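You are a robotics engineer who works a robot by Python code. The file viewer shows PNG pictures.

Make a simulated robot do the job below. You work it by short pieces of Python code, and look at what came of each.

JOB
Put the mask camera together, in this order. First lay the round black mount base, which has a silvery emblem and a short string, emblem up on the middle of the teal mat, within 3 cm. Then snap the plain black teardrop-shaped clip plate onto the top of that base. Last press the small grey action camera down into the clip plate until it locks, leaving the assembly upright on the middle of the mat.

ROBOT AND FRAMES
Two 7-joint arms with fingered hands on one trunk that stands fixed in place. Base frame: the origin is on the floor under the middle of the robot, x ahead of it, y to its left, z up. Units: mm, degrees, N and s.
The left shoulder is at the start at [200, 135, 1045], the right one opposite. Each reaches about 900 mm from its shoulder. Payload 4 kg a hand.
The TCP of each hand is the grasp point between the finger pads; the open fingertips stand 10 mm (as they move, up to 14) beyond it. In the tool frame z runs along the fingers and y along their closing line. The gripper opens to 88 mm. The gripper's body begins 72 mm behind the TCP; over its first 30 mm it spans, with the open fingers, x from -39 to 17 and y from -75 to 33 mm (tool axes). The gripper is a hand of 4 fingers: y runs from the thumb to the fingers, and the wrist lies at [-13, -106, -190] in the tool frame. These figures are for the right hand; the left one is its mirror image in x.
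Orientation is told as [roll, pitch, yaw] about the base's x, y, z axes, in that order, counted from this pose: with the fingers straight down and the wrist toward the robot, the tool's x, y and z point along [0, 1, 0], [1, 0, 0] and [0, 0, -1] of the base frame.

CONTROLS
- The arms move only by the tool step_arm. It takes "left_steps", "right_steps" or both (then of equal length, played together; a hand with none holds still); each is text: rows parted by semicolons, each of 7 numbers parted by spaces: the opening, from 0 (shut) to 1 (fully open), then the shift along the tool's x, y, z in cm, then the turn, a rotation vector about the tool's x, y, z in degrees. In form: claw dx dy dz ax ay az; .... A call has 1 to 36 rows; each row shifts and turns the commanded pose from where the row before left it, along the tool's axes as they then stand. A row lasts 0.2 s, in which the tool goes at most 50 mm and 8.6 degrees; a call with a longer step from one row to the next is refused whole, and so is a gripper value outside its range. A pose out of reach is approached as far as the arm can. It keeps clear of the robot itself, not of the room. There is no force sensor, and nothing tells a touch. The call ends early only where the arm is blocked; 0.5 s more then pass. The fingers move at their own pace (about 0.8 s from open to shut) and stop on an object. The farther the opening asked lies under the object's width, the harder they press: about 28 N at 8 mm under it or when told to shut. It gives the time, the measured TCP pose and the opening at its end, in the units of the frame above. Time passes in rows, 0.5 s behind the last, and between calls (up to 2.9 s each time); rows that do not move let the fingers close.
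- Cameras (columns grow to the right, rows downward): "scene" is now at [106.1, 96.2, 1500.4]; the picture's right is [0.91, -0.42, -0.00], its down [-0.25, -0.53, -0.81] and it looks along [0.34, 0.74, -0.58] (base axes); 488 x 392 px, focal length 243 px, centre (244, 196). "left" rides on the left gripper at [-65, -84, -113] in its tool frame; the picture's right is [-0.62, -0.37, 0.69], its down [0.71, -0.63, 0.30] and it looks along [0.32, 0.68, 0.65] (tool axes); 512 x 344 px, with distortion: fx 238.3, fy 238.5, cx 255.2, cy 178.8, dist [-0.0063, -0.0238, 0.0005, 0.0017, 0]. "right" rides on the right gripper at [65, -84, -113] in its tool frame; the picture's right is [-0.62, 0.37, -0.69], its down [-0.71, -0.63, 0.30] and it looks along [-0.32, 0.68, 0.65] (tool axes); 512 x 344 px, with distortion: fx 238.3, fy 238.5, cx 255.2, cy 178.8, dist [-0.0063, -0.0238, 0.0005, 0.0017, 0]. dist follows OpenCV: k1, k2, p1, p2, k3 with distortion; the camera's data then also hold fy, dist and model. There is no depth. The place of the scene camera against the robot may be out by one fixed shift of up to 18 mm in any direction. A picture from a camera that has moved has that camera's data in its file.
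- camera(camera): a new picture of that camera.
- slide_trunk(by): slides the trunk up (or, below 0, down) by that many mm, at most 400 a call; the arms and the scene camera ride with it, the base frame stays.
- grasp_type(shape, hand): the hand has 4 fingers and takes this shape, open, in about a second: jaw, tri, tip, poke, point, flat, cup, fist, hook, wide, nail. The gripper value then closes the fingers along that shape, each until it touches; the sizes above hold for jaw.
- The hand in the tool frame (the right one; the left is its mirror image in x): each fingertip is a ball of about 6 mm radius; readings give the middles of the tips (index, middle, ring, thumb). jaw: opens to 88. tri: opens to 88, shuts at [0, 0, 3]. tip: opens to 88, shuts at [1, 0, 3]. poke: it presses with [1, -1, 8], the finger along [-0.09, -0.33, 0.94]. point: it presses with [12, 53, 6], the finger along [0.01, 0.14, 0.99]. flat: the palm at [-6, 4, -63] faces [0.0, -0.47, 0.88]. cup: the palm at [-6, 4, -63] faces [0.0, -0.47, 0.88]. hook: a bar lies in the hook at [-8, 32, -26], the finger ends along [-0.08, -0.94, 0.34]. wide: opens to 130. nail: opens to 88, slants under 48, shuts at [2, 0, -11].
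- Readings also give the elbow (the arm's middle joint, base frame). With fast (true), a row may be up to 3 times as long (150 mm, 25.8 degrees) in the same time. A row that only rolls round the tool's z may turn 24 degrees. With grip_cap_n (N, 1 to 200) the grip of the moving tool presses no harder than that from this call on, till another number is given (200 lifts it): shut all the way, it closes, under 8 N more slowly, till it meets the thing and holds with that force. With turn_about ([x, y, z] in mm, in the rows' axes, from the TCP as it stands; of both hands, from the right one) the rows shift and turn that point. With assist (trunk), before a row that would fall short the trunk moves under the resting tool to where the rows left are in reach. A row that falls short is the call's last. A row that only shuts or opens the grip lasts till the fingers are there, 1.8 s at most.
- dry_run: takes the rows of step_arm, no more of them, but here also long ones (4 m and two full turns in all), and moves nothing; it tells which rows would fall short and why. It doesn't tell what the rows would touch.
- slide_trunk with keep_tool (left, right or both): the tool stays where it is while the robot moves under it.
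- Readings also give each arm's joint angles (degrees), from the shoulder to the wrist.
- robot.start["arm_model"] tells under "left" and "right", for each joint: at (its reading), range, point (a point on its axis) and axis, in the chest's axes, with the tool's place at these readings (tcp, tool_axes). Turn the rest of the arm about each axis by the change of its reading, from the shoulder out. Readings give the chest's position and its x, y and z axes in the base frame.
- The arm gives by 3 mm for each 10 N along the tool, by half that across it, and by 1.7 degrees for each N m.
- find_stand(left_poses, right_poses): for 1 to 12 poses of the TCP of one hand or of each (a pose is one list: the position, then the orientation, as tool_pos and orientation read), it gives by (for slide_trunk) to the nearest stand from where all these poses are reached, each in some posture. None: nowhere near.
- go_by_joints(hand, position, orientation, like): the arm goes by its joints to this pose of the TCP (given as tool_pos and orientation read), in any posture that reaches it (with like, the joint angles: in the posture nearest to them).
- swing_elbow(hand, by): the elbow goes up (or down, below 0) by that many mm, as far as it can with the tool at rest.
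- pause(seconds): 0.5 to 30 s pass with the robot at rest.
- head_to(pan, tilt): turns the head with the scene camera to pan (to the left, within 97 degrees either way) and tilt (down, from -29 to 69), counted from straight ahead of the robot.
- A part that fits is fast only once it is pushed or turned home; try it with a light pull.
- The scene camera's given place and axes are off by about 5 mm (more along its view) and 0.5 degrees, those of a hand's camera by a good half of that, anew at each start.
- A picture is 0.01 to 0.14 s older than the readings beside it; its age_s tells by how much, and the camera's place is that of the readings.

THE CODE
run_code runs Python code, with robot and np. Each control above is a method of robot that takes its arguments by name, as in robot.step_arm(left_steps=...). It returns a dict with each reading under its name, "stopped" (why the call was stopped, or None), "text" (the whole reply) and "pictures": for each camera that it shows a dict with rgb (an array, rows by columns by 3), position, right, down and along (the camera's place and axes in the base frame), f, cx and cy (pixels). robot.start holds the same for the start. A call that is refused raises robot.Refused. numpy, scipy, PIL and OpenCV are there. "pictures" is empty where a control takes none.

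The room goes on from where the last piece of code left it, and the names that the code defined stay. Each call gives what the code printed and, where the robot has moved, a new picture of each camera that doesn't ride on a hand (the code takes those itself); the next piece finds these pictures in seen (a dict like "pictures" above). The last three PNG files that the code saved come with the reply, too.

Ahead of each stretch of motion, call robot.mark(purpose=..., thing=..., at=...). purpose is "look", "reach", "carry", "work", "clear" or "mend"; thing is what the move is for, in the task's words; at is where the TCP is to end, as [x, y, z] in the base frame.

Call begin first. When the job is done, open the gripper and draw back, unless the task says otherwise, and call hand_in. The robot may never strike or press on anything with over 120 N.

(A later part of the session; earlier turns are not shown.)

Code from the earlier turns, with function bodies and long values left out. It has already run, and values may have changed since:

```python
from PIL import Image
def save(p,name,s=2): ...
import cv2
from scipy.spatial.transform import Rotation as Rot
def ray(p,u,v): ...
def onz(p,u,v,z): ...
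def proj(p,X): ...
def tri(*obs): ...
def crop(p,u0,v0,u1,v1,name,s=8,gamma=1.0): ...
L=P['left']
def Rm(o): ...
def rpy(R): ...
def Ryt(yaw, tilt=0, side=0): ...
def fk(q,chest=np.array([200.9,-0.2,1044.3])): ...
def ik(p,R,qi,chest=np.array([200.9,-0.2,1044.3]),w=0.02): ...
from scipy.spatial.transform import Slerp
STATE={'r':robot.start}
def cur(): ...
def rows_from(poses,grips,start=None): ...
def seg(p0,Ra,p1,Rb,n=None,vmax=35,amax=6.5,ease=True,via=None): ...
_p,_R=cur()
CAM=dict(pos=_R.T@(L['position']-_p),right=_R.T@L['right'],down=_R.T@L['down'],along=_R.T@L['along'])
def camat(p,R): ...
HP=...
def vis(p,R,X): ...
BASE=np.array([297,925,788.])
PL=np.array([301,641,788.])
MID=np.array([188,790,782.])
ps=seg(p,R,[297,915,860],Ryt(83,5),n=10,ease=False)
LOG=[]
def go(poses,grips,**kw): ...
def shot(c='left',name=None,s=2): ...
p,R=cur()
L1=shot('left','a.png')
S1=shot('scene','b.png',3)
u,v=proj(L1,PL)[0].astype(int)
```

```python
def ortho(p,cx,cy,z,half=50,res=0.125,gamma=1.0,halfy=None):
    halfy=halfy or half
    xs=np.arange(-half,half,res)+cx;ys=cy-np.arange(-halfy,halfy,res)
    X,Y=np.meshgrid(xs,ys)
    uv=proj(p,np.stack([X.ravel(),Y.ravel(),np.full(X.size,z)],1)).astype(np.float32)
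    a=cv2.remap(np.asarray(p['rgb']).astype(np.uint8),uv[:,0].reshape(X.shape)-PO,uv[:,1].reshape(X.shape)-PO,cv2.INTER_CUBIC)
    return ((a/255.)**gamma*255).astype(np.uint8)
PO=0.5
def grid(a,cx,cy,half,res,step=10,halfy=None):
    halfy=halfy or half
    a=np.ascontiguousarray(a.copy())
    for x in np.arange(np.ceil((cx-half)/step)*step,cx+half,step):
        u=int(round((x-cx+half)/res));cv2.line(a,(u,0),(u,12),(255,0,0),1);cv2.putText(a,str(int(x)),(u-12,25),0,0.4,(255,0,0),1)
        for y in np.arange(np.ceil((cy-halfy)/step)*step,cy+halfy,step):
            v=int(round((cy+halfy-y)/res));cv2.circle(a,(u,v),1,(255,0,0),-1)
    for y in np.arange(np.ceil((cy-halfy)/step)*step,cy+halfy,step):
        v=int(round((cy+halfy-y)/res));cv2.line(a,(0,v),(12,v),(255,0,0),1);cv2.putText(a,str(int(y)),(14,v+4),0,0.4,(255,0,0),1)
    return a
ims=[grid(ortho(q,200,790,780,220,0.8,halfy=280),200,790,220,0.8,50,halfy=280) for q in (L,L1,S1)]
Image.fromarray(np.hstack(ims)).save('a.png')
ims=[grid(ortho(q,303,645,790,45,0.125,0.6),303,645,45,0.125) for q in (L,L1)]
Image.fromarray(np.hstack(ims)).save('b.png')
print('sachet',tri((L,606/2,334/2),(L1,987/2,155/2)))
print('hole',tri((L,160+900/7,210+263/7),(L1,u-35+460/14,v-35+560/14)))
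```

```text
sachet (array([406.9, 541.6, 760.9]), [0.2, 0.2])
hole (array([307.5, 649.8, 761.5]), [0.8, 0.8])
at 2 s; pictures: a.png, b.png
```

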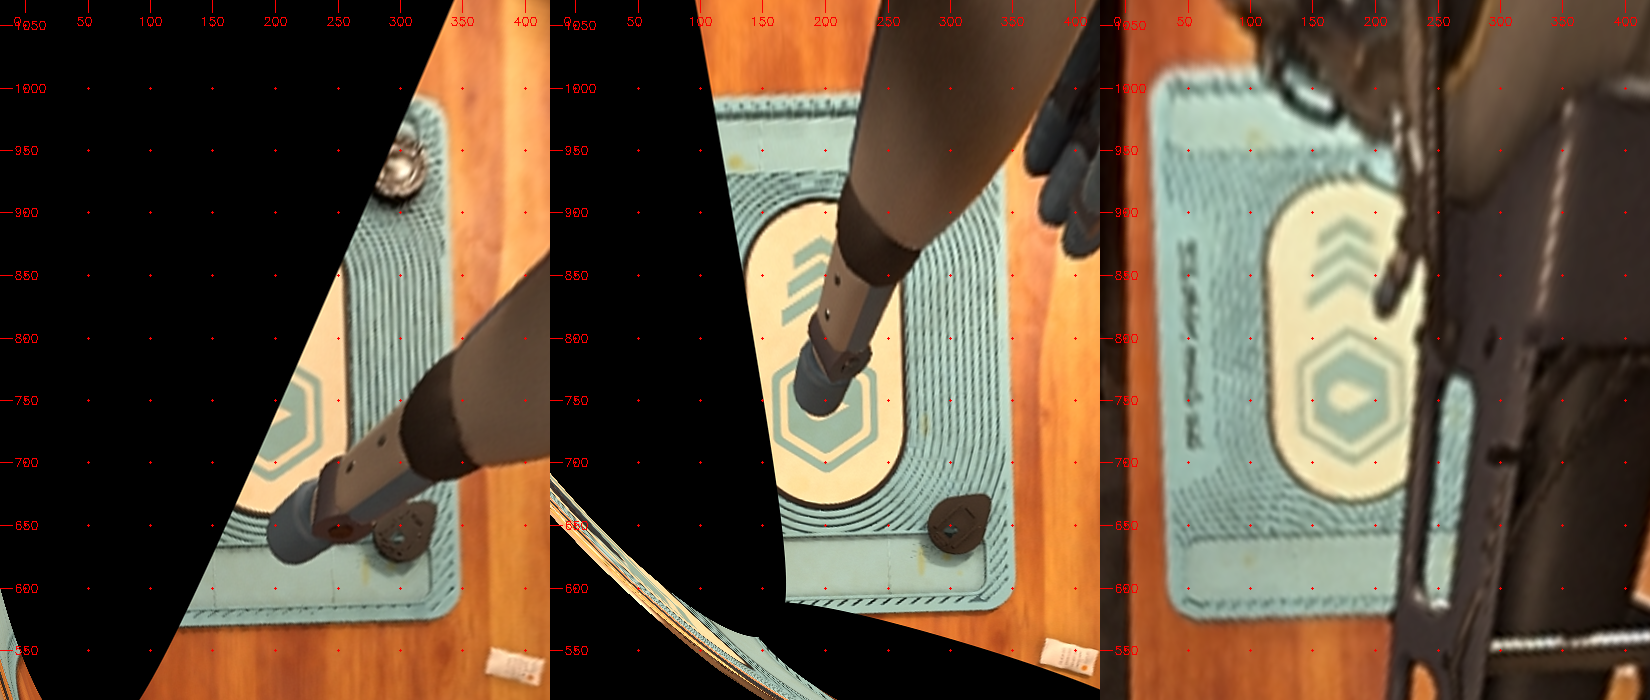

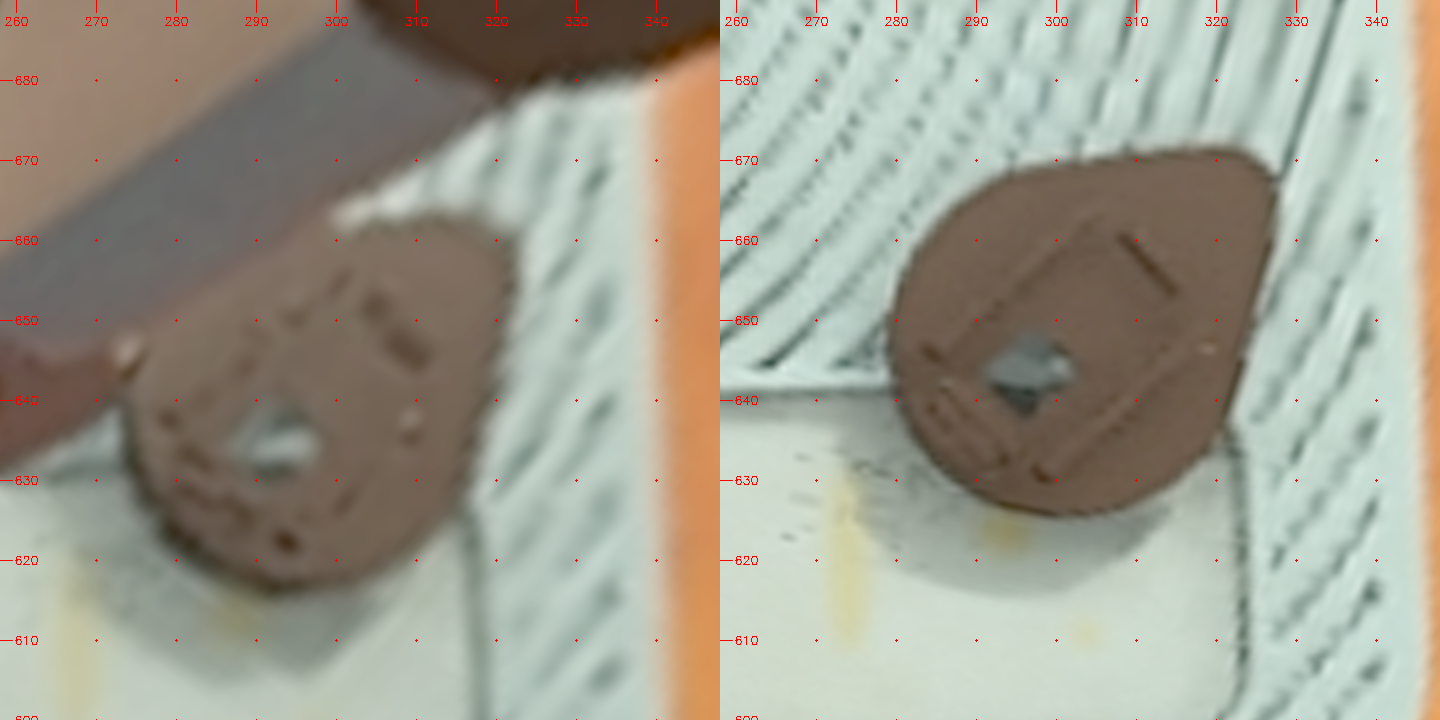

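```python
BASE=onz(L,191,336,770);print(BASE)
p,R=cur()
for tp,tR in (([278,840,885],Ryt(67,9)),([285,870,870],Ryt(72,10))):
    print(vis(np.array(tp),tR,BASE),vis(np.array(tp),tR,np.array([190,800,762.])))
robot.mark(purpose='reach',thing='round black mount base',at=[303,950,772])
r=go(seg(p,R,[278,840,885],Ryt(67,9)),1)
L2=shot('left','a.png');S2=shot('scene','b.png',3)
u,v=proj(L2,BASE)[0].astype(int);crop(L2,u-35,v-35,u+35,v+35,'c.png',14,0.7)
```

```text
[306.5 951.6 770. ]
(array([297., 194.]), 46, 313) (array([353., 386.]), 78, 258)
(array([307., 199.]), 58, 279) (array([356., 432.]), 122, 244)
stopped None | t 4.3 pos [278.7, 839.5, 886.0] ori [0.1, -8.7, 67.0] w 87.7 | aim [278. 840. 885.] [ 0. -9. 67.]
at 4 s; pictures: scene, a.png, b.png, c.png
```

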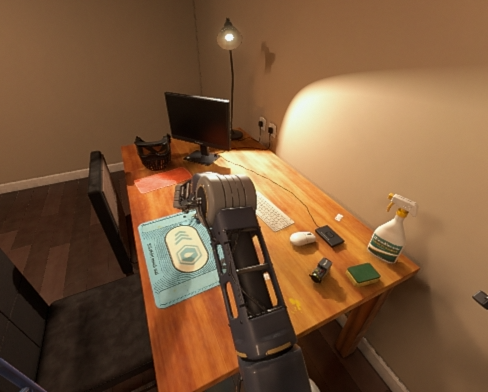

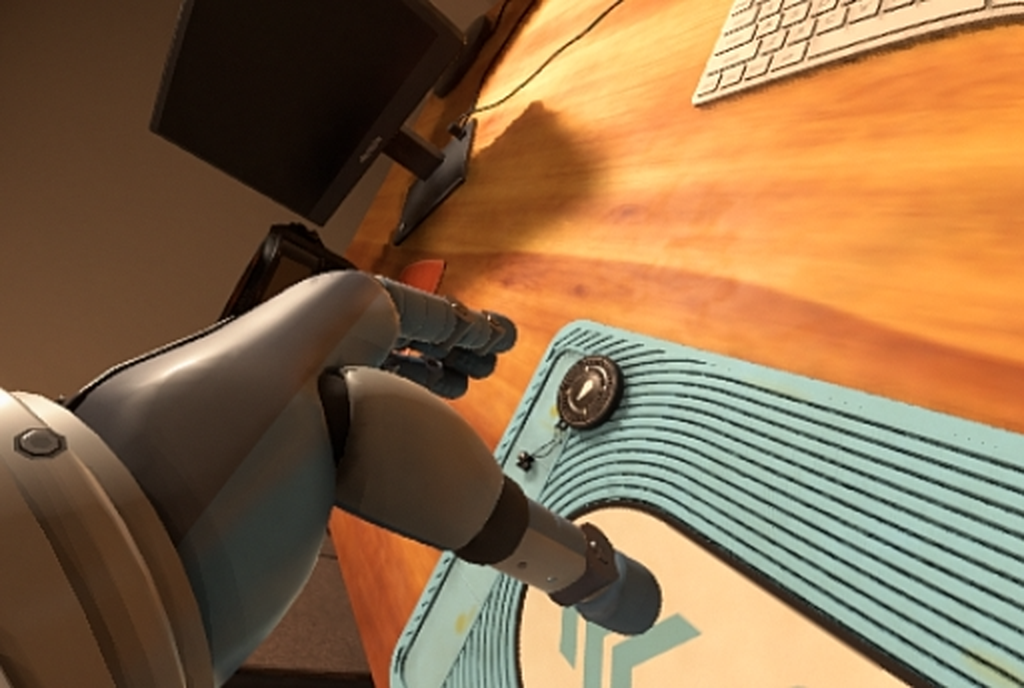

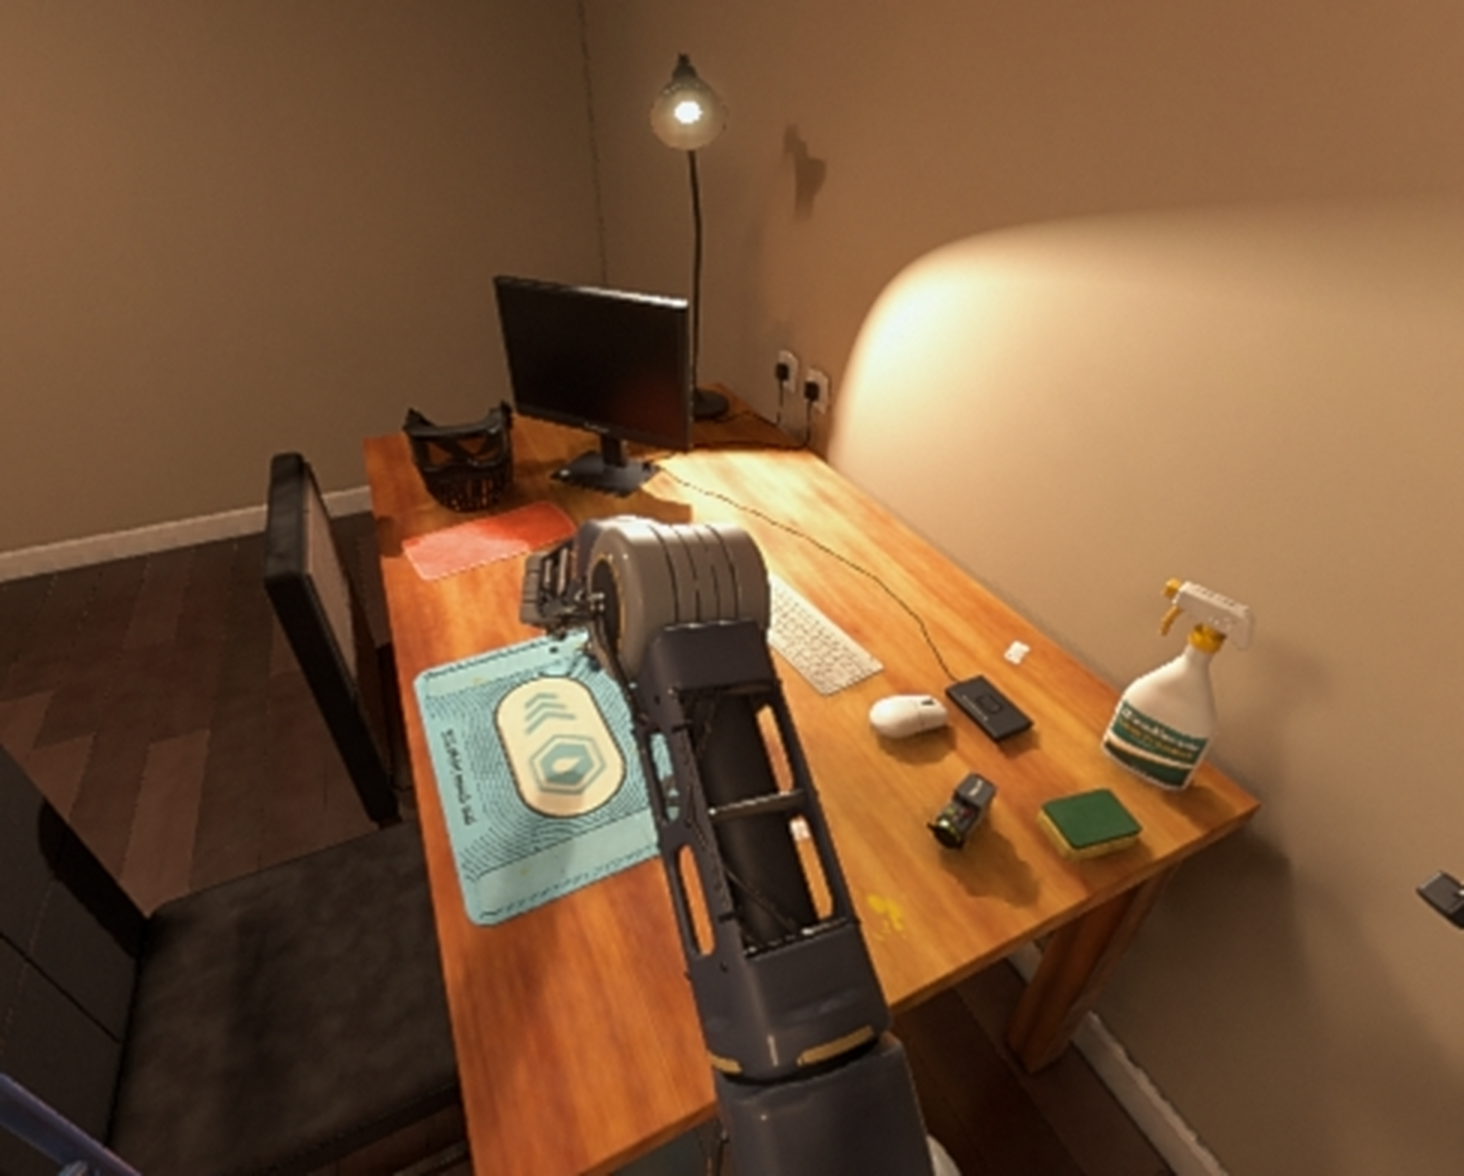

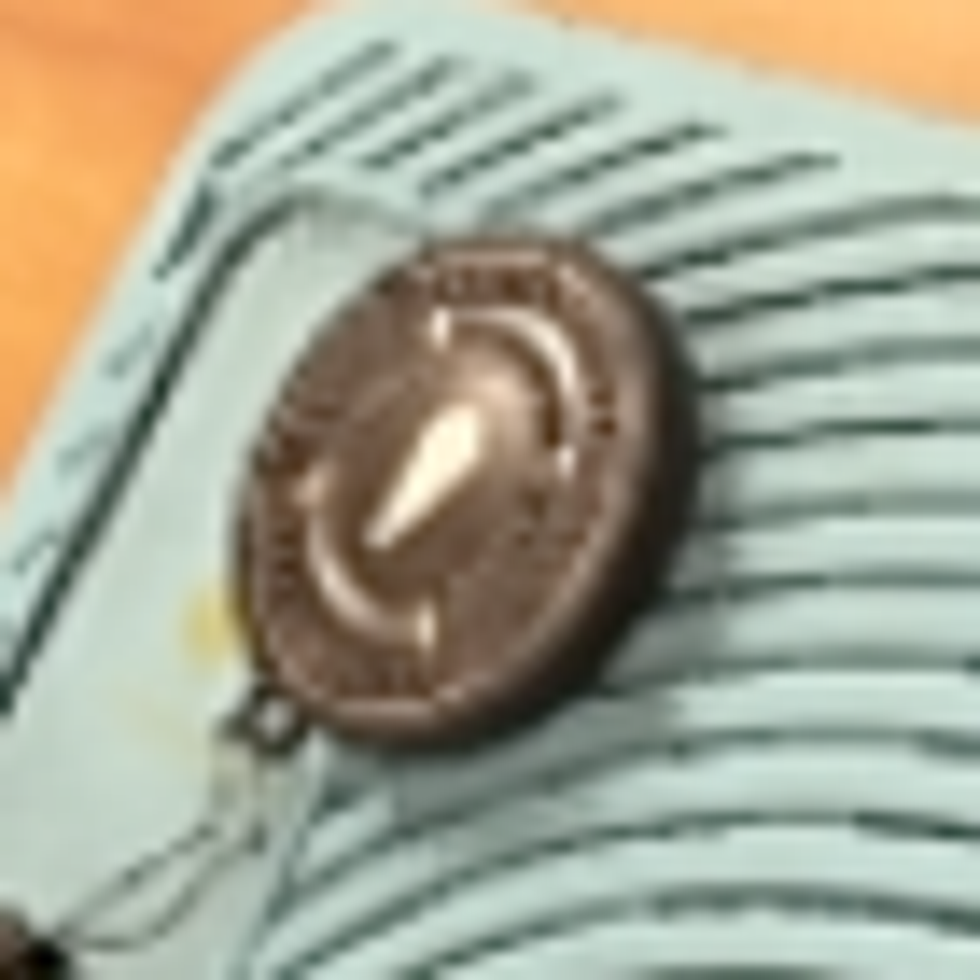

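```python
ims=[grid(ortho(q,200,800,762,200,0.8,halfy=260),200,800,200,0.8,50,halfy=260) for q in (L,L1,L2)]
Image.fromarray(np.hstack(ims)).save('a.png')
ims=[grid(ortho(q,290,955,771,60,0.16,0.7),290,955,60,0.16) for q in (L,L2)]
Image.fromarray(np.hstack(ims)).save('b.png')
Image.fromarray(grid(ortho(S2,200,800,762,220,0.6,halfy=280),200,800,220,0.6,50,halfy=280)).save('c.png')
```

```text
at 4 s; pictures: a.png, b.png, c.png
```

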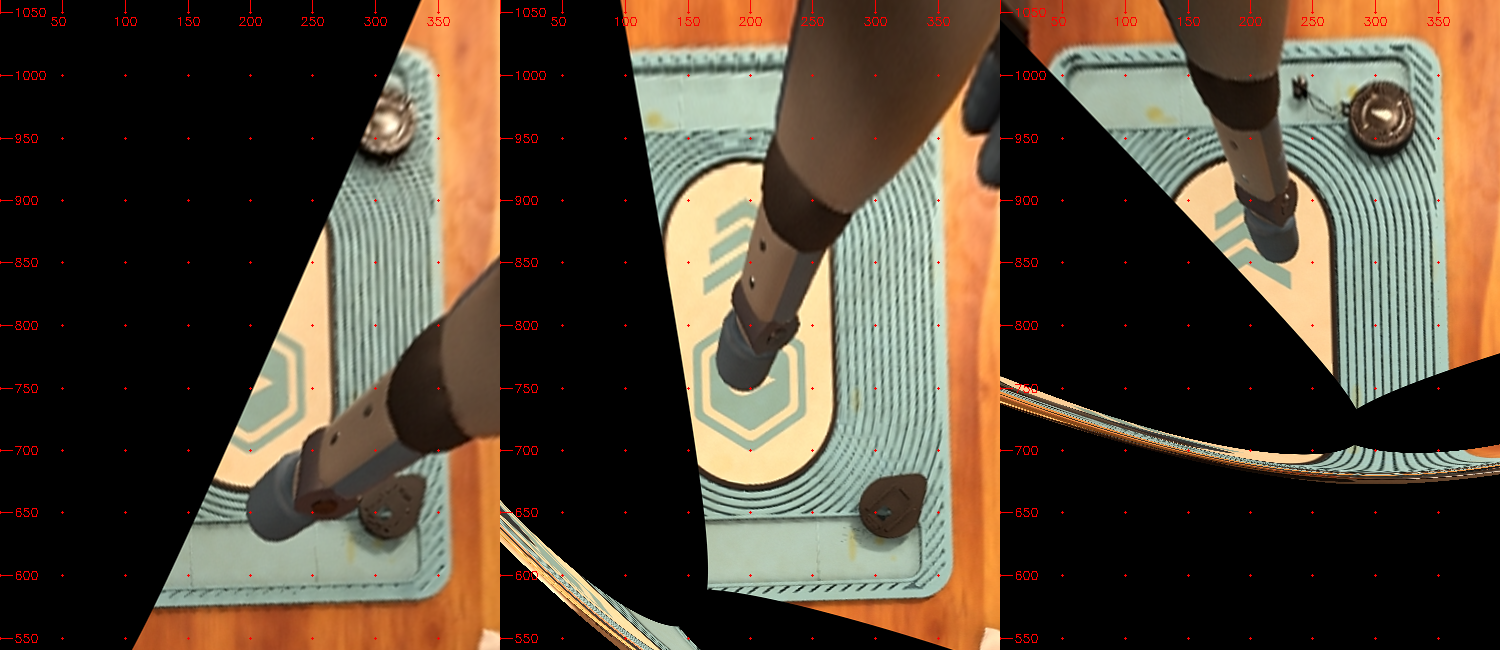

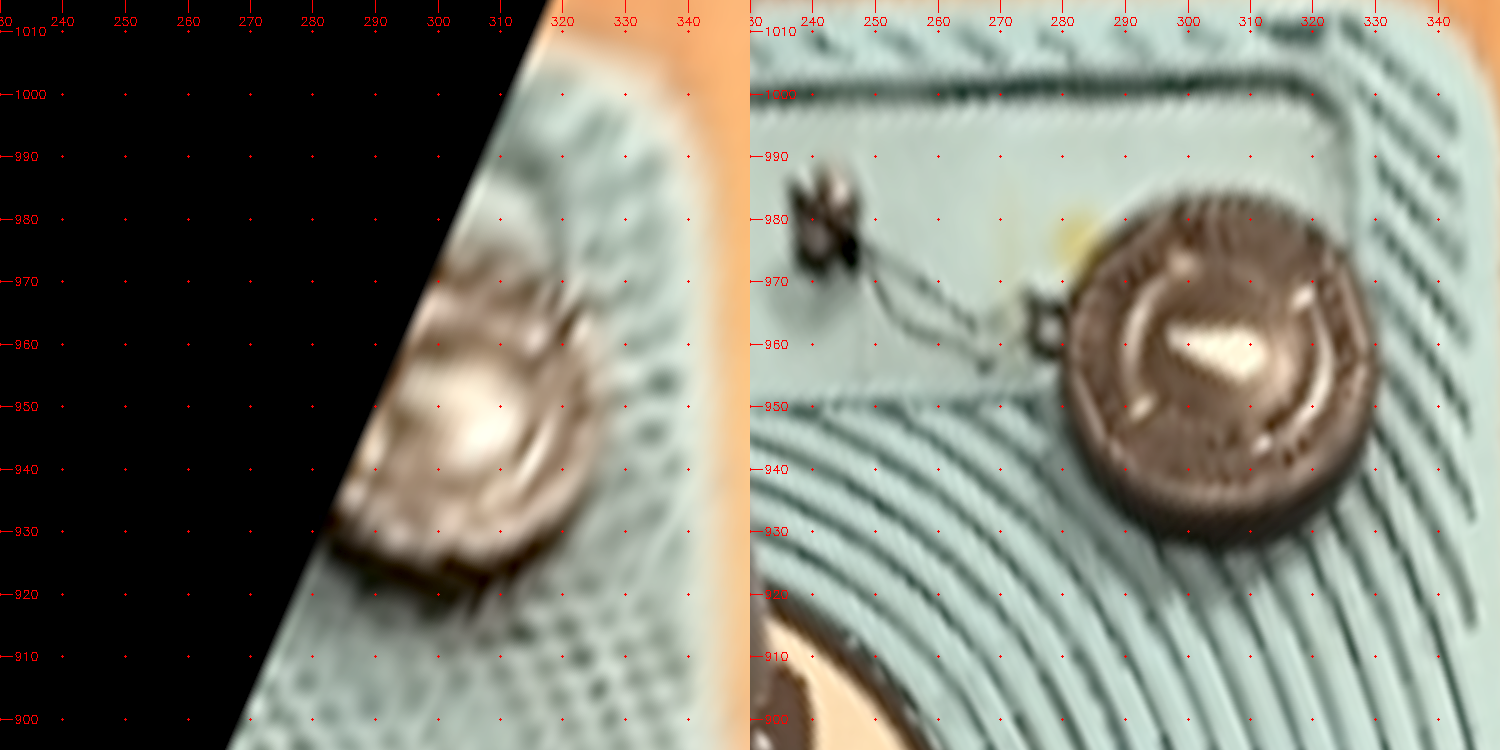

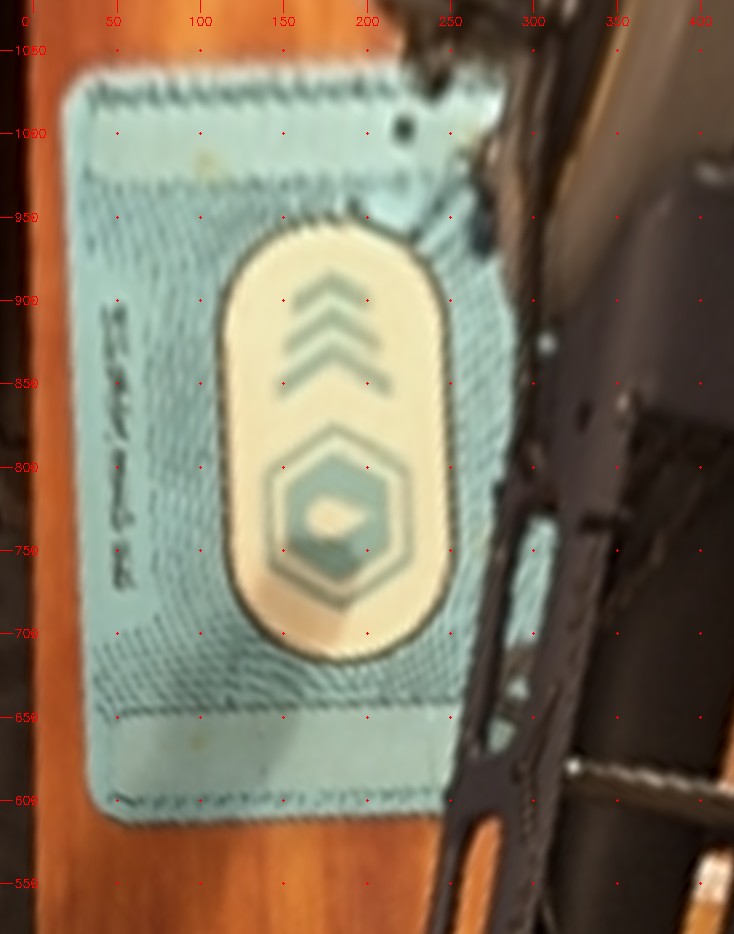

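```python
from scipy import ndimage as ndi
def handmask(poly=HP,grow=7):
    m=np.zeros((344,512),np.uint8);cv2.fillPoly(m,[poly.astype(np.int32)],1)
    return cv2.dilate(m,np.ones((2*grow+1,2*grow+1),np.uint8))
HM=handmask()
def orthov(p,z,mask,box=(20,560,380,1060),res=0.5,excl=()):
    xs=np.arange(box[0],box[2],res);ys=np.arange(box[3],box[1],-res)
    X,Y=np.meshgrid(xs,ys);W=np.stack([X.ravel(),Y.ravel(),np.full(X.size,z)],1)
    D=W-p['position'];cz=(D@p['along']);rr=np.hypot(D@p['right'],D@p['down'])/np.maximum(cz,1e-6)
    uv=proj(p,W).astype(np.float32)
    U=uv[:,0].reshape(X.shape)-PO;V=uv[:,1].reshape(X.shape)-PO
    a=cv2.remap(np.asarray(p['rgb']).astype(np.float32),U,V,cv2.INTER_LINEAR)
    m=1-mask.copy();m[:2]=0;m[-2:]=0;m[:,:2]=0;m[:,-2:]=0
    ok=(cv2.remap(m,U,V,cv2.INTER_NEAREST)>0)&(rr.reshape(X.shape)<1.45)&(cz.reshape(X.shape)>0)
    for (x,y,r) in excl: ok&=np.hypot(X-x,Y-y)>r
    return a,ok,X,Y
def feat(a,s=3):
    g=np.log(a+8)
    f=np.stack([g.mean(2),2*(g[...,0]-g[...,2])],2).astype(np.float32)
    return cv2.GaussianBlur(f,(0,0),s)
def matchpair(pa,pb,ma,mb,z,excl,hw=24,sr=20,s=2.5,step=24,thr=0.85,box=(20,560,380,1060)):
    A,oa,X,Y=orthov(pa,z,ma,excl=excl,box=box);B,ob,_,_=orthov(pb,z,mb,excl=excl,box=box)
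    fa=feat(A,s);fb=feat(B,s)
    both=cv2.erode((oa&ob).astype(np.uint8),np.ones((2*hw+9,2*hw+9),np.uint8))
    out=[]
    for i in range(hw+sr+1,A.shape[0]-hw-sr-1,step):
        for j in range(hw+sr+1,A.shape[1]-hw-sr-1,step):
            if not both[i,j]: continue
            T=fa[i-hw:i+hw+1,j-hw:j+hw+1]
            gx=np.diff(T,axis=1)[:-1];gy=np.diff(T,axis=0)[:,:-1]
            M=np.array([[(gx*gx).mean(),(gx*gy).mean()],[(gx*gy).mean(),(gy*gy).mean()]]);e=np.linalg.eigvalsh(M)
            if e[0]<1.2e-5 or e[0]/e[1]<0.15: continue
            c=cv2.matchTemplate(fb[i-hw-sr:i+hw+sr+1,j-hw-sr:j+hw+sr+1],T,cv2.TM_CCOEFF_NORMED)
            k=np.unravel_index(c.argmax(),c.shape)
            if c[k]<thr or min(k)==0 or max(k)==2*sr: continue
            pk=(ndi.maximum_filter(c,5)==c)&(c>c[k]-0.05)
            if pk.sum()>1: continue
            di=k[0]-sr+0.5*(c[k[0]-1,k[1]]-c[k[0]+1,k[1]])/(c[k[0]-1,k[1]]-2*c[k]+c[k[0]+1,k[1]])
            dj=k[1]-sr+0.5*(c[k[0],k[1]-1]-c[k[0],k[1]+1])/(c[k[0],k[1]-1]-2*c[k]+c[k[0],k[1]+1])
            wa=np.array([X[i,j],Y[i,j],z]);wb=wa+[dj*0.5,-di*0.5,0]
            out.append((proj(pa,wa)[0],proj(pb,wb)[0],wa,wb-wa,c[k]))
    return out
EX=[(305,960,36),(315,655,36),(250,980,28)]
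views=[L,L1,L2];masks=[HM]*3
MT={}
for a,b in ((1,0),(2,1),(2,0)):
    m=matchpair(views[a],views[b],HM,HM,760,EX,step=16);MT[a,b]=m
    print(a,b,len(m))
    for x in m[::max(1,len(m)//10)]:print('   ',x[2][:2],x[3][:2],round(float(x[4]),2))
```

```text
1 0 5
    [266.5 605.5] [-1.3 -0.5] 0.92
    [274.5 605.5] [-0.8 -0.5] 0.95
    [282.5 605.5] [-0.8 -0.4] 0.96
    [290.5 605.5] [-0.7 -0.7] 0.96
    [338.5 605.5] [-0.5  0.4] 0.87
2 1 1
    [130.5 973.5] [ 0.2 -3.8] 0.99
2 0 0
at 4 s; pictures: none, as the robot has not moved
```

```python
def corr(p,mount,dp):
    # mount: camera-frame shift(3, mm) and turn(3, deg); dp: world shift and turn
    C=np.stack([p['right'],p['down'],p['along']],1).astype(float)
    U_,_,Vt=np.linalg.svd(C);C=U_@Vt
    pos=np.array(p['position'])+C@mount[:3]+dp[:3]
    C=Rot.from_rotvec(np.radians(dp[3:])).as_matrix()@C@Rot.from_rotvec(np.radians(mount[3:])).as_matrix()
    c=dict(p);c.update(position=pos,right=C[:,0],down=C[:,1],along=C[:,2]);return c
def backz(p,uvn,z):
    d=uvn[:,:1]*p['right']+uvn[:,1:]*p['down']+p['along']
    return p['position']+d*((z-p['position'][2])/d[:,2])[:,None]
def nfeat(a,ok,s):
    g=np.log(a+8);f=np.stack([g.mean(2),2*(g[...,0]-g[...,2])],2).astype(np.float32)
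    w=ok.astype(np.float32)[...,None]
    def bl(x,s): return cv2.GaussianBlur(x*w,(0,0),s)/(cv2.GaussianBlur(w,(0,0),s)[...,None]+1e-6)
    return bl(f,s)-bl(f,s*4)
def photo_ba(views,masks,excls,z0,x0=None,scales=(5,4,3,3,2,2,2),extra=None,box=(25,570,375,1040),sig=(0.6,0.15),verbose=True):
    n=len(views);x=np.zeros(7+6*n) if x0 is None else np.r_[x0,np.zeros(7+6*n-len(x0))]
    pri=np.r_[1/30,[1/3]*3,[1/0.3]*3,([1/sig[0]]*3+[1/sig[1]]*3)*n]
    cam=lambda x,i:corr(views[i],x[1:7],x[7+6*i:13+6*i])
    for s in scales:
        F=[];J=[];OK=[]
        for i in range(n):
            c=cam(x,i);A,ok,X,Y=orthov(c,z0+x[0],masks[i],box=box,res=0.5,excl=excls[i])
            f=nfeat(A,ok,s/0.5);ok=cv2.erode(ok.astype(np.uint8),np.ones((int(6*s)+1,)*2,np.uint8))>0
            gy,gx=np.gradient(f,-0.5,0.5,axis=(0,1))
            sl=(slice(None,None,6),slice(None,None,6))
            W=np.stack([X[sl].ravel(),Y[sl].ravel(),np.full(X[sl].size,z0+x[0])],1)
            D=W-c['position'];uvn=np.stack([D@c['right'],D@c['down']],1)/(D@c['along'])[:,None]
            j=np.zeros((len(W),2,len(x)))
            for k in list(range(7))+list(range(7+6*i,13+6*i)):
                xx=x.copy();xx[k]+=1e-3;d=(backz(cam(xx,i),uvn,z0+xx[0])-W)/1e-3
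                j[:,:,k]=-(gx[sl].reshape(-1,2)*d[:,:1]+gy[sl].reshape(-1,2)*d[:,1:2])
            F.append(f[sl].reshape(-1,2));J.append(j);OK.append(ok[sl].ravel())
        H=np.diag(pri**2);g=pri**2*x;info=[]
        for a in range(n):
            for b in range(a):
                m=OK[a]&OK[b]
                if m.sum()<100: continue
                ga=np.sqrt((F[b][m]**2).sum()/(F[a][m]**2).sum());ka=np.sqrt(ga);kb=1/ka
                r=(ka*F[a][m]-kb*F[b][m]).ravel();j=(ka*J[a][m]-kb*J[b][m]).reshape(-1,len(x))
                sd=1.48*np.median(abs(r))+1e-3;w=1/(1+(r/(3*sd))**2)/(sd**2)/40
                H+=j.T@(j*w[:,None]);g+=j.T@(w*r);info.append((a,b,int(m.sum()),round(float(np.corrcoef(F[a][m].ravel(),F[b][m].ravel())[0,1]),2)))
        if extra is not None:
            r=extra(x);j=np.stack([(extra(x+1e-3*np.eye(len(x))[k])-r)/1e-3 for k in range(len(x))],1);H+=j.T@j;g+=j.T@r
        x=x-np.linalg.solve(H,g)
    if verbose: print('z',round(z0+x[0],1),'mount',np.round(x[1:7],2).tolist(),'sd',np.sqrt(np.diag(np.linalg.inv(H)))[:7].round(2).tolist(),info)
    return x,[cam(x,i) for i in range(n)]
x,cs=photo_ba([L,L1,L2],[HM]*3,[EX]*3,760)
print(x[7:].reshape(-1,6).round(2).tolist())
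zz=760+x[0]
ims=[grid(ortho(q,200,800,zz,200,0.8,halfy=260),200,800,200,0.8,50,halfy=260) for q in cs]
Image.fromarray(np.hstack(ims)).save('a.png')
# fingertips check
tips=np.array(STATE['r']['left_fingertips']);p,R=cur()
im=cv2.resize(np.asarray(L2['rgb']).astype(np.uint8),None,fx=5,fy=5,interpolation=cv2.INTER_CUBIC)
for t in tips:
    W=p+R@t;uv=proj(L2,W)[0];rad=6*238/((W-L2['position'])@L2['along'])
    cv2.circle(im,(int(uv[0]*5),int(uv[1]*5)),int(rad*5),(0,255,0),1)
Image.fromarray(im[650:1700,900:1800]).save('b.png')
```

```text
z 757.3 mount [3.18, -0.32, -5.16, -0.01, -0.16, 0.0] sd [2.94, 2.02, 1.18, 1.76, 0.11, 0.11, 0.11] [(1, 0, 2500, 0.98), (2, 0, 2104, 0.95), (2, 1, 2153, 0.96)]
[[0.11, -1.18, 0.37, -0.08, -0.19, -0.11], [0.01, 0.18, 0.08, 0.02, -0.04, 0.13], [-0.94, 0.04, -0.44, -0.14, 0.18, 0.01]]
at 4 s; pictures: a.png, b.png
```

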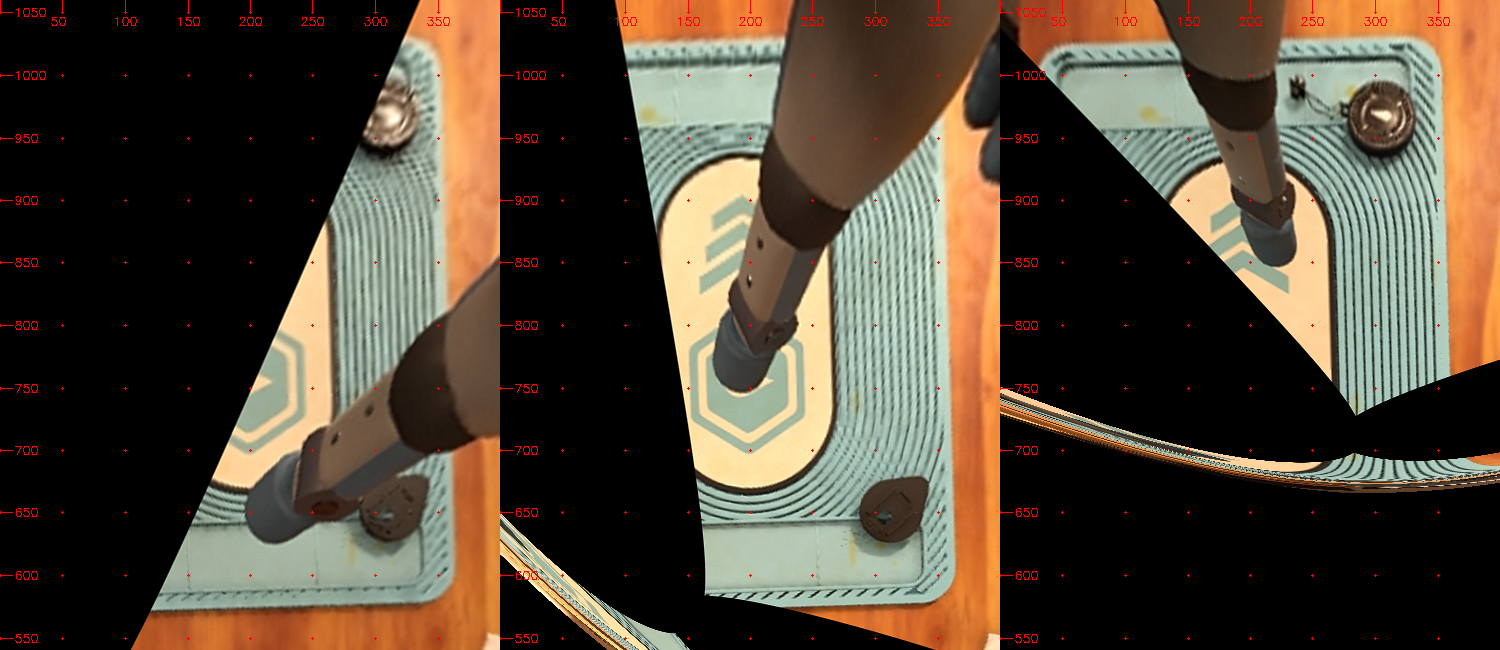

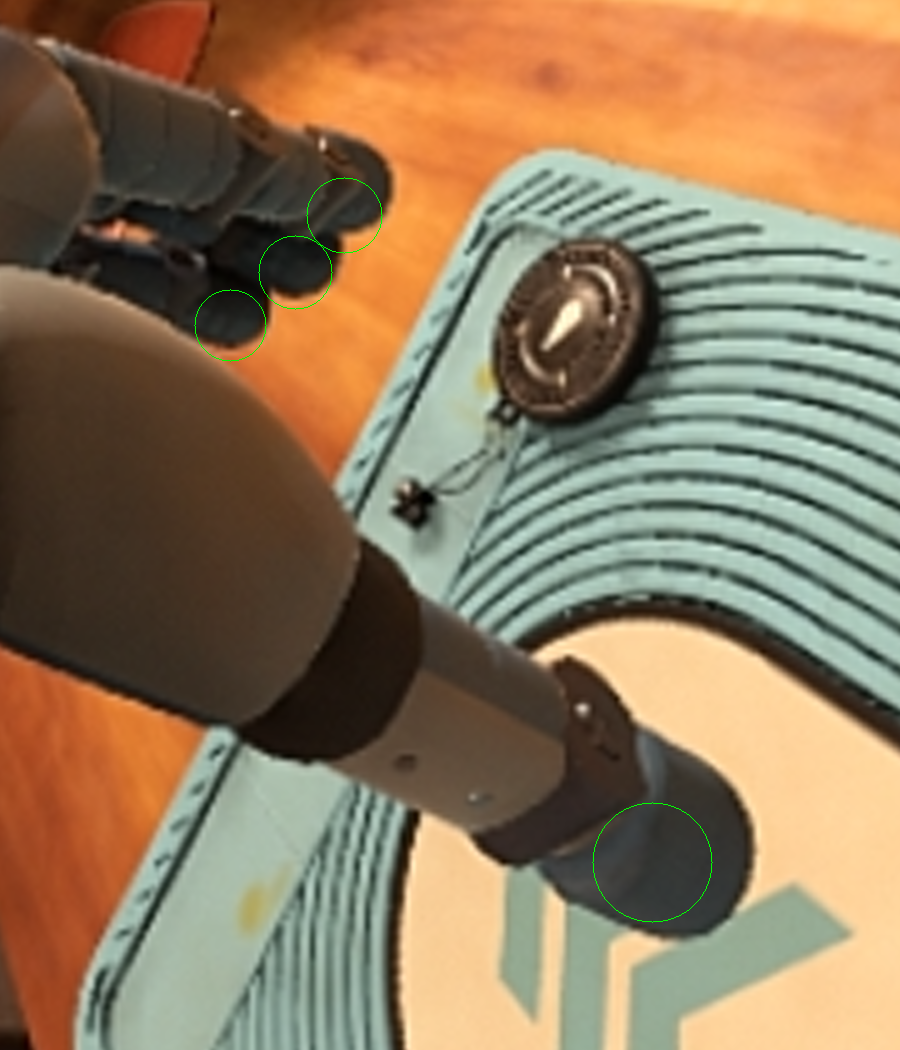

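```python
C2=cs[2]
for z in (764,766,768): print(z,onz(C2,*proj(L2,[305.5,959.5,771])[0],z))
qn=np.array(STATE['r']['left_joint angles']);print(qn,STATE['r']['chest position'],fk(qn)[0],STATE['r']['left_tool_pos'])
print(Ryt(0,0,30).round(2), Ryt(0,0,30)@np.array([13,-106,-190]))
for dz,zt in ((0,850),(0,767),(-80,767)):
  ch=np.array([200.9,-0.2,1044.3+dz])
  for s in (-26,-30,-34,-38):
    best=None
    for yaw in range(115,145,3):
        q,e,a=ik(np.array([305,958,zt]),Ryt(yaw,1,s),qn,ch,w=0.005)
        w=np.array([305,958,zt])+Ryt(yaw,1,s)@[13,-106,-190];d=np.linalg.norm(w-fk(q,ch)[2][1])
        if best is None or d<best[0]:best=(round(d,1),yaw,q,round(e,1))
    print(dz,zt,s,best)
```

```text
764 [305.3 961.5 764. ]
766 [305.2 959.3 766. ]
768 [305.2 957.1 768. ]
[ 80.5  54.8 -14.4  74.4  79.1  24.3 -84.8] [201.0, 0.1, 1044.3] [277.9 839.5 887. ] [278.7, 839.5, 886.0]
[[ 0.   1.   0. ]
 [ 0.9  0.   0.5]
 [ 0.5  0.  -0.9]] [-106.   -83.7  171. ]
0 850 -26 (np.float64(686.6), 124, array([  85.8,   87.7,   32. ,   12.5,  130.4,  -38.8, -117.2]), np.float64(2.3))
0 850 -30 (np.float64(679.4), 127, array([  88.5,   82.9,   29.1,   25.3,  124.8,  -31.9, -102.8]), np.float64(0.0))
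0 850 -34 (np.float64(672.3), 130, array([ 88.9,  79.6,  23.5,  33.4, 121.6, -25.9, -89.2]), np.float64(0.0))
0 850 -38 (np.float64(665.5), 133, array([ 87.7,  77.2,  16.6,  39. , 118.4, -20.5, -75.1]), np.float64(0.0))
0 767 -26 (np.float64(695.4), 124, array([  85.4,   94.5,   27.6,   12.5,  130.8,  -31.3, -113.3]), np.float64(9.7))
0 767 -30 (np.float64(689.2), 127, array([  85.5,   95.1,   27.9,   12.5,  128.8,  -29.2, -107.5]), np.float64(4.6))
0 767 -34 (np.float64(683.1), 130, array([ 86.6,  93.8,  27.8,  17.3, 121.7, -25.6, -95.8]), np.float64(0.0))
0 767 -38 (np.float64(677.4), 133, array([ 86.5,  89.2,  17.3,  28.1, 116.1, -18.7, -74.8]), np.float64(0.0))
-80 767 -26 (np.float64(686.8), 124, array([  85.8,   88. ,   31.9,   12.5,  130.3,  -38.5, -117.1]), np.float64(2.4))
-80 767 -30 (np.float64(679.6), 127, array([  88.4,   83.3,   29.1,   25. ,  124.7,  -31.8, -102.8]), np.float64(0.0))
-80 767 -34 (np.float64(672.5), 130, array([ 88.8,  79.9,  23.4,  33.2, 121.5, -25.8, -89.1]), np.float64(0.0))
-80 767 -38 (np.float64(665.7), 133, array([ 87.6,  77.5,  16.4,  38.8, 118.2, -20.3, -74.9]), np.float64(0.0))
at 4 s; pictures: none, as the robot has not moved
```

```python
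robot.mark(purpose='reach',thing='round black mount base',at=[305,958,769])
r=robot.grasp_type(shape='tip',hand='left');STATE['r']=r;print(r['text'])
L3=shot('left','a.png')
```

```text
time: 5.2
left_tool_pos: [278.7, 839.3, 886.5]
left_orientation: [0.2, -8.8, 67.0]
left_width: 86.0
left_shape: tip
left_fingertips: [[-0.1, 47.7, 2.0], [7.1, -2.6, -35.1], [21.1, -5.7, -42.8], [0.6, -50.0, 0.6]]
left_joint angles: [80.5, 54.7, -14.4, 74.5, 79.1, 24.2, -85.0]
left_elbow: [241.1, 445.9, 1224.1]
right_tool_pos: [636.5, 54.0, 1033.4]
right_orientation: [-0.2, 0.1, 0.0]
right_width: 87.6
right_shape: jaw
right_fingertips: [[3.8, 48.6, 2.2], [-8.9, 49.9, 3.6], [-23.4, 49.2, 0.3], [-0.5, -49.6, 0.3]]
right_joint angles: [-9.1, 10.7, 21.1, 118.4, -51.1, 27.0, 70.2]
right_elbow: [299.0, -107.5, 1394.3]
trunk travel left (down, up): [-500.0, 270.0]
chest position: [201.1, 0.1, 1044.3]
chest axes: [[1.0, 0.0, -0.0011], [0.0, 1.0, -0.0007], [0.0011, 0.0007, 1.0]]
head pan, tilt: [65.0, 35.4]
at 5 s; pictures: scene, a.png
```

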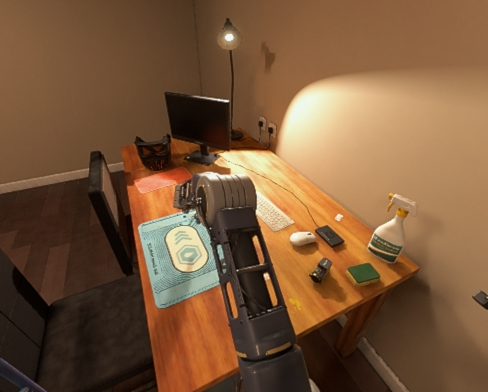

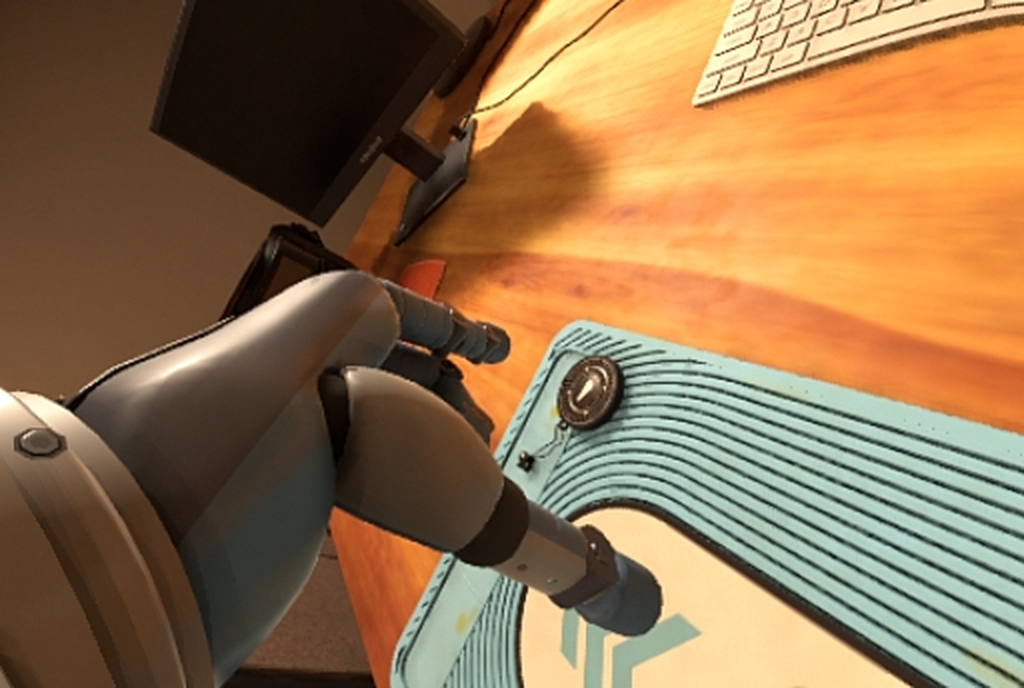

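```python
p,R=cur()
for s,yaw in ((-33,129),(-35,131),(-37,132)):
    RG=Ryt(yaw,1,s)
    ps=seg(p,R,[304,953,812],RG)+seg([304,953,812],RG,[305,960,767],RG)
    r=robot.dry_run(left_steps=rows_from(ps,[0.8]*len(ps)));print(s,len(ps),r['text'])
    print(vis(np.array([304,953,812]),RG,np.array([305,959,766.])),vis(np.array([305,959,769]),RG,np.array([305,959,766.])))
```

```text
-33 16 every row is in reach
left fingertips at the last pose, as now bent (base frame): [[277.0, 1000.0, 765.0], [289.0, 943.0, 791.0], [279.0, 930.0, 790.0], [338.0, 923.0, 764.0]]
(array([283., 246.]), 11, 196) (array([269., 224.]), 21, 157)
-35 16 every row is in reach
left fingertips at the last pose, as now bent (base frame): [[276.0, 999.0, 765.0], [289.0, 942.0, 790.0], [280.0, 929.0, 789.0], [340.0, 924.0, 764.0]]
(array([282., 247.]), 9, 196) (array([269., 224.]), 21, 157)
-37 17 every row is in reach
left fingertips at the last pose, as now bent (base frame): [[275.0, 998.0, 765.0], [289.0, 941.0, 789.0], [279.0, 928.0, 787.0], [340.0, 925.0, 764.0]]
(array([280., 248.]), 8, 196) (array([268., 224.]), 21, 156)
at 5 s; pictures: scene
```

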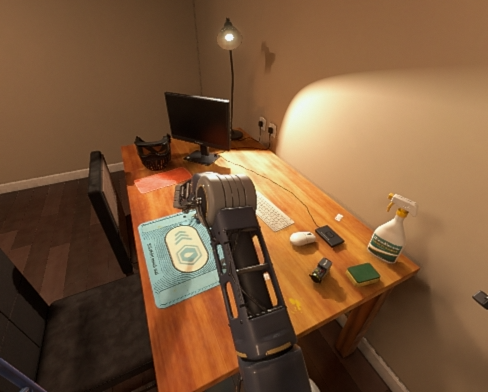

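```python
RG=Ryt(130,1,-34)
p,R=cur()
ps=seg(p,R,[304,955,806],RG,via=np.array([296,925,865.]))
r=go(ps,np.linspace(1,0.78,len(ps)))
print(r['left_fingertips'],r['left_joint angles'],r['chest position'])
L4=shot('left','a.png');S4=shot('scene')
crop(S4,160,170,250,260,'b.png',10,0.8)
```

```text
stopped None | t 8.5 pos [305.5, 956.4, 804.2] ori [-34.5, -1.2, 130.0] w 70.9 | aim [304. 955. 806.] [-34.  -1. 130.]
[[-0.2, 39.8, 3.9], [6.9, -3.2, -40.5], [22.1, -6.2, -46.1], [0.0, -38.3, 2.5]] [70.1, 89.2, -55.2, 32.5, 66.5, 23.3, 38.7] [201.1, 0.2, 1044.3]
at 8 s; pictures: scene, a.png, b.png
```

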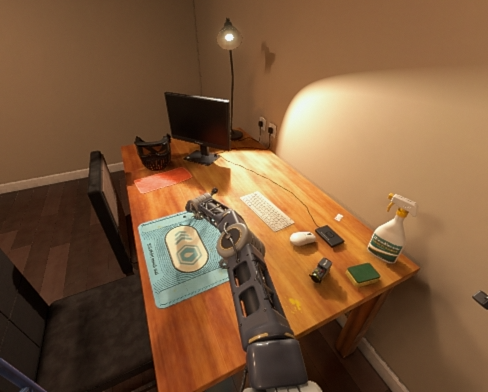

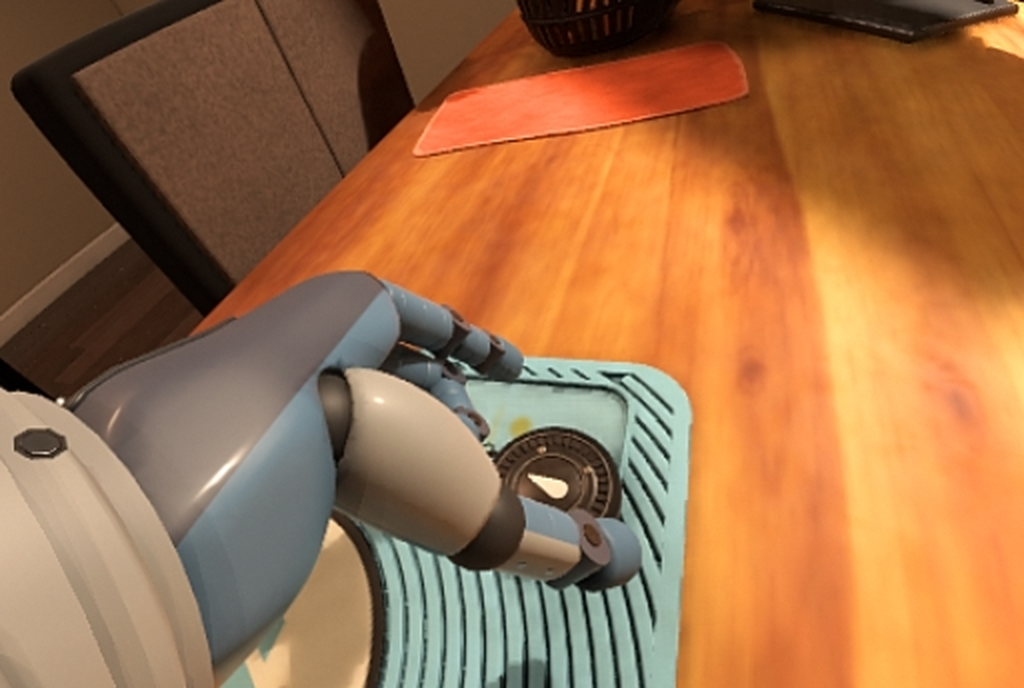

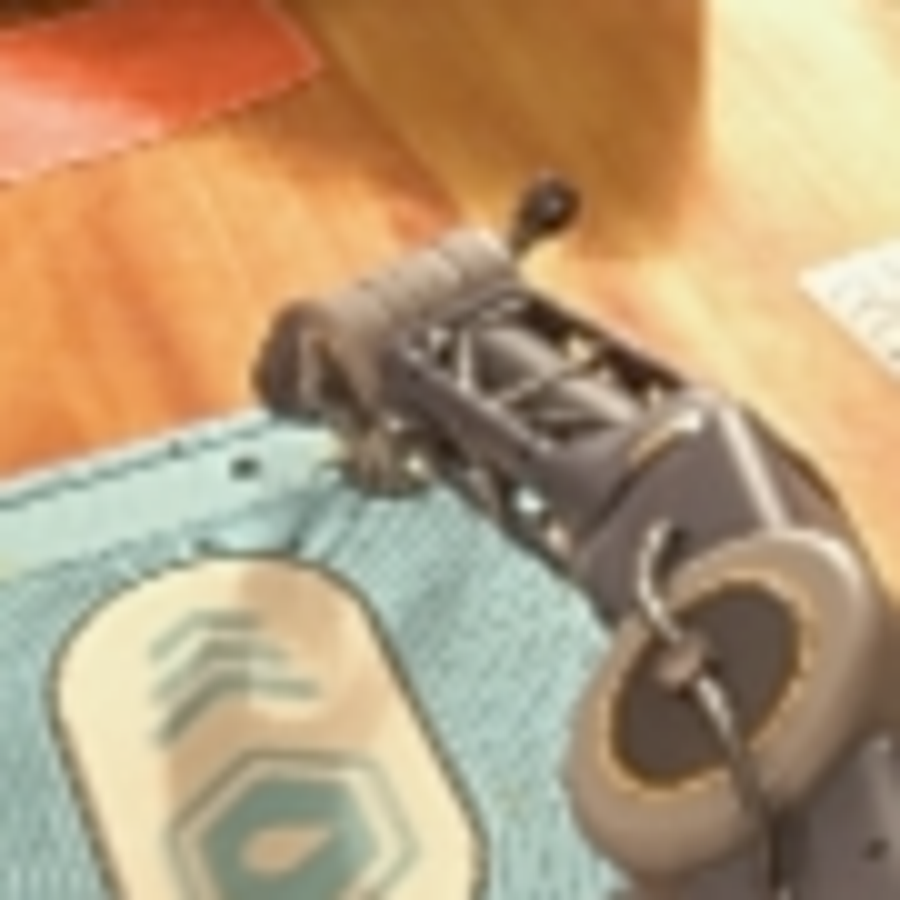

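```python
HP4=np.array([(0,390),(75,400),(140,355),(235,318),(320,272),(370,272),(460,310),(525,352),(522,380),(470,385),(495,425),(492,450),(520,495),(585,510),(640,530),(640,580),(600,592),(550,587),(470,568),(335,505),(310,580),(215,680),(0,688)],np.float32)/2
HM4=handmask(HP4,5)
x,cs=photo_ba([L,L1,L2,L4],[HM,HM,HM,HM4],[EX]*4,760,x0=x,sig=(0.8,0.2),scales=(4,3,3,2,2,1.5,1.5))
print(x[7:].reshape(-1,6).round(2).tolist())
zz=760+x[0]
ims=[grid(ortho(q,300,960,zz+9,45,0.125,0.7),300,960,45,0.125) for q in cs[2:]]
Image.fromarray(np.hstack(ims)).save('a.png')
ims=[grid(ortho(q,300,930,zz,90,0.25,0.7),300,930,90,0.25) for q in cs[2:]]
Image.fromarray(np.hstack(ims)).save('b.png')
crop(L4,230,165,340,300,'c.png',8,0.7)
```

```text
z 762.8 mount [0.26, -2.02, -9.29, 0.07, -0.26, -0.02] sd [1.69, 1.11, 0.88, 1.13, 0.11, 0.12, 0.11] [(1, 0, 2617, 0.97), (2, 0, 2164, 0.93), (2, 1, 2257, 0.94), (3, 0, 720, 0.84), (3, 2, 1053, 0.95)]
[[-0.32, -2.38, 0.72, 0.03, -0.15, -0.1], [0.07, -0.45, 0.71, 0.09, 0.05, 0.17], [-1.38, -0.05, 0.64, -0.01, 0.1, 0.01], [-0.43, 0.45, -2.08, 0.12, -0.12, -0.04]]
at 8 s; pictures: a.png, b.png, c.png
```

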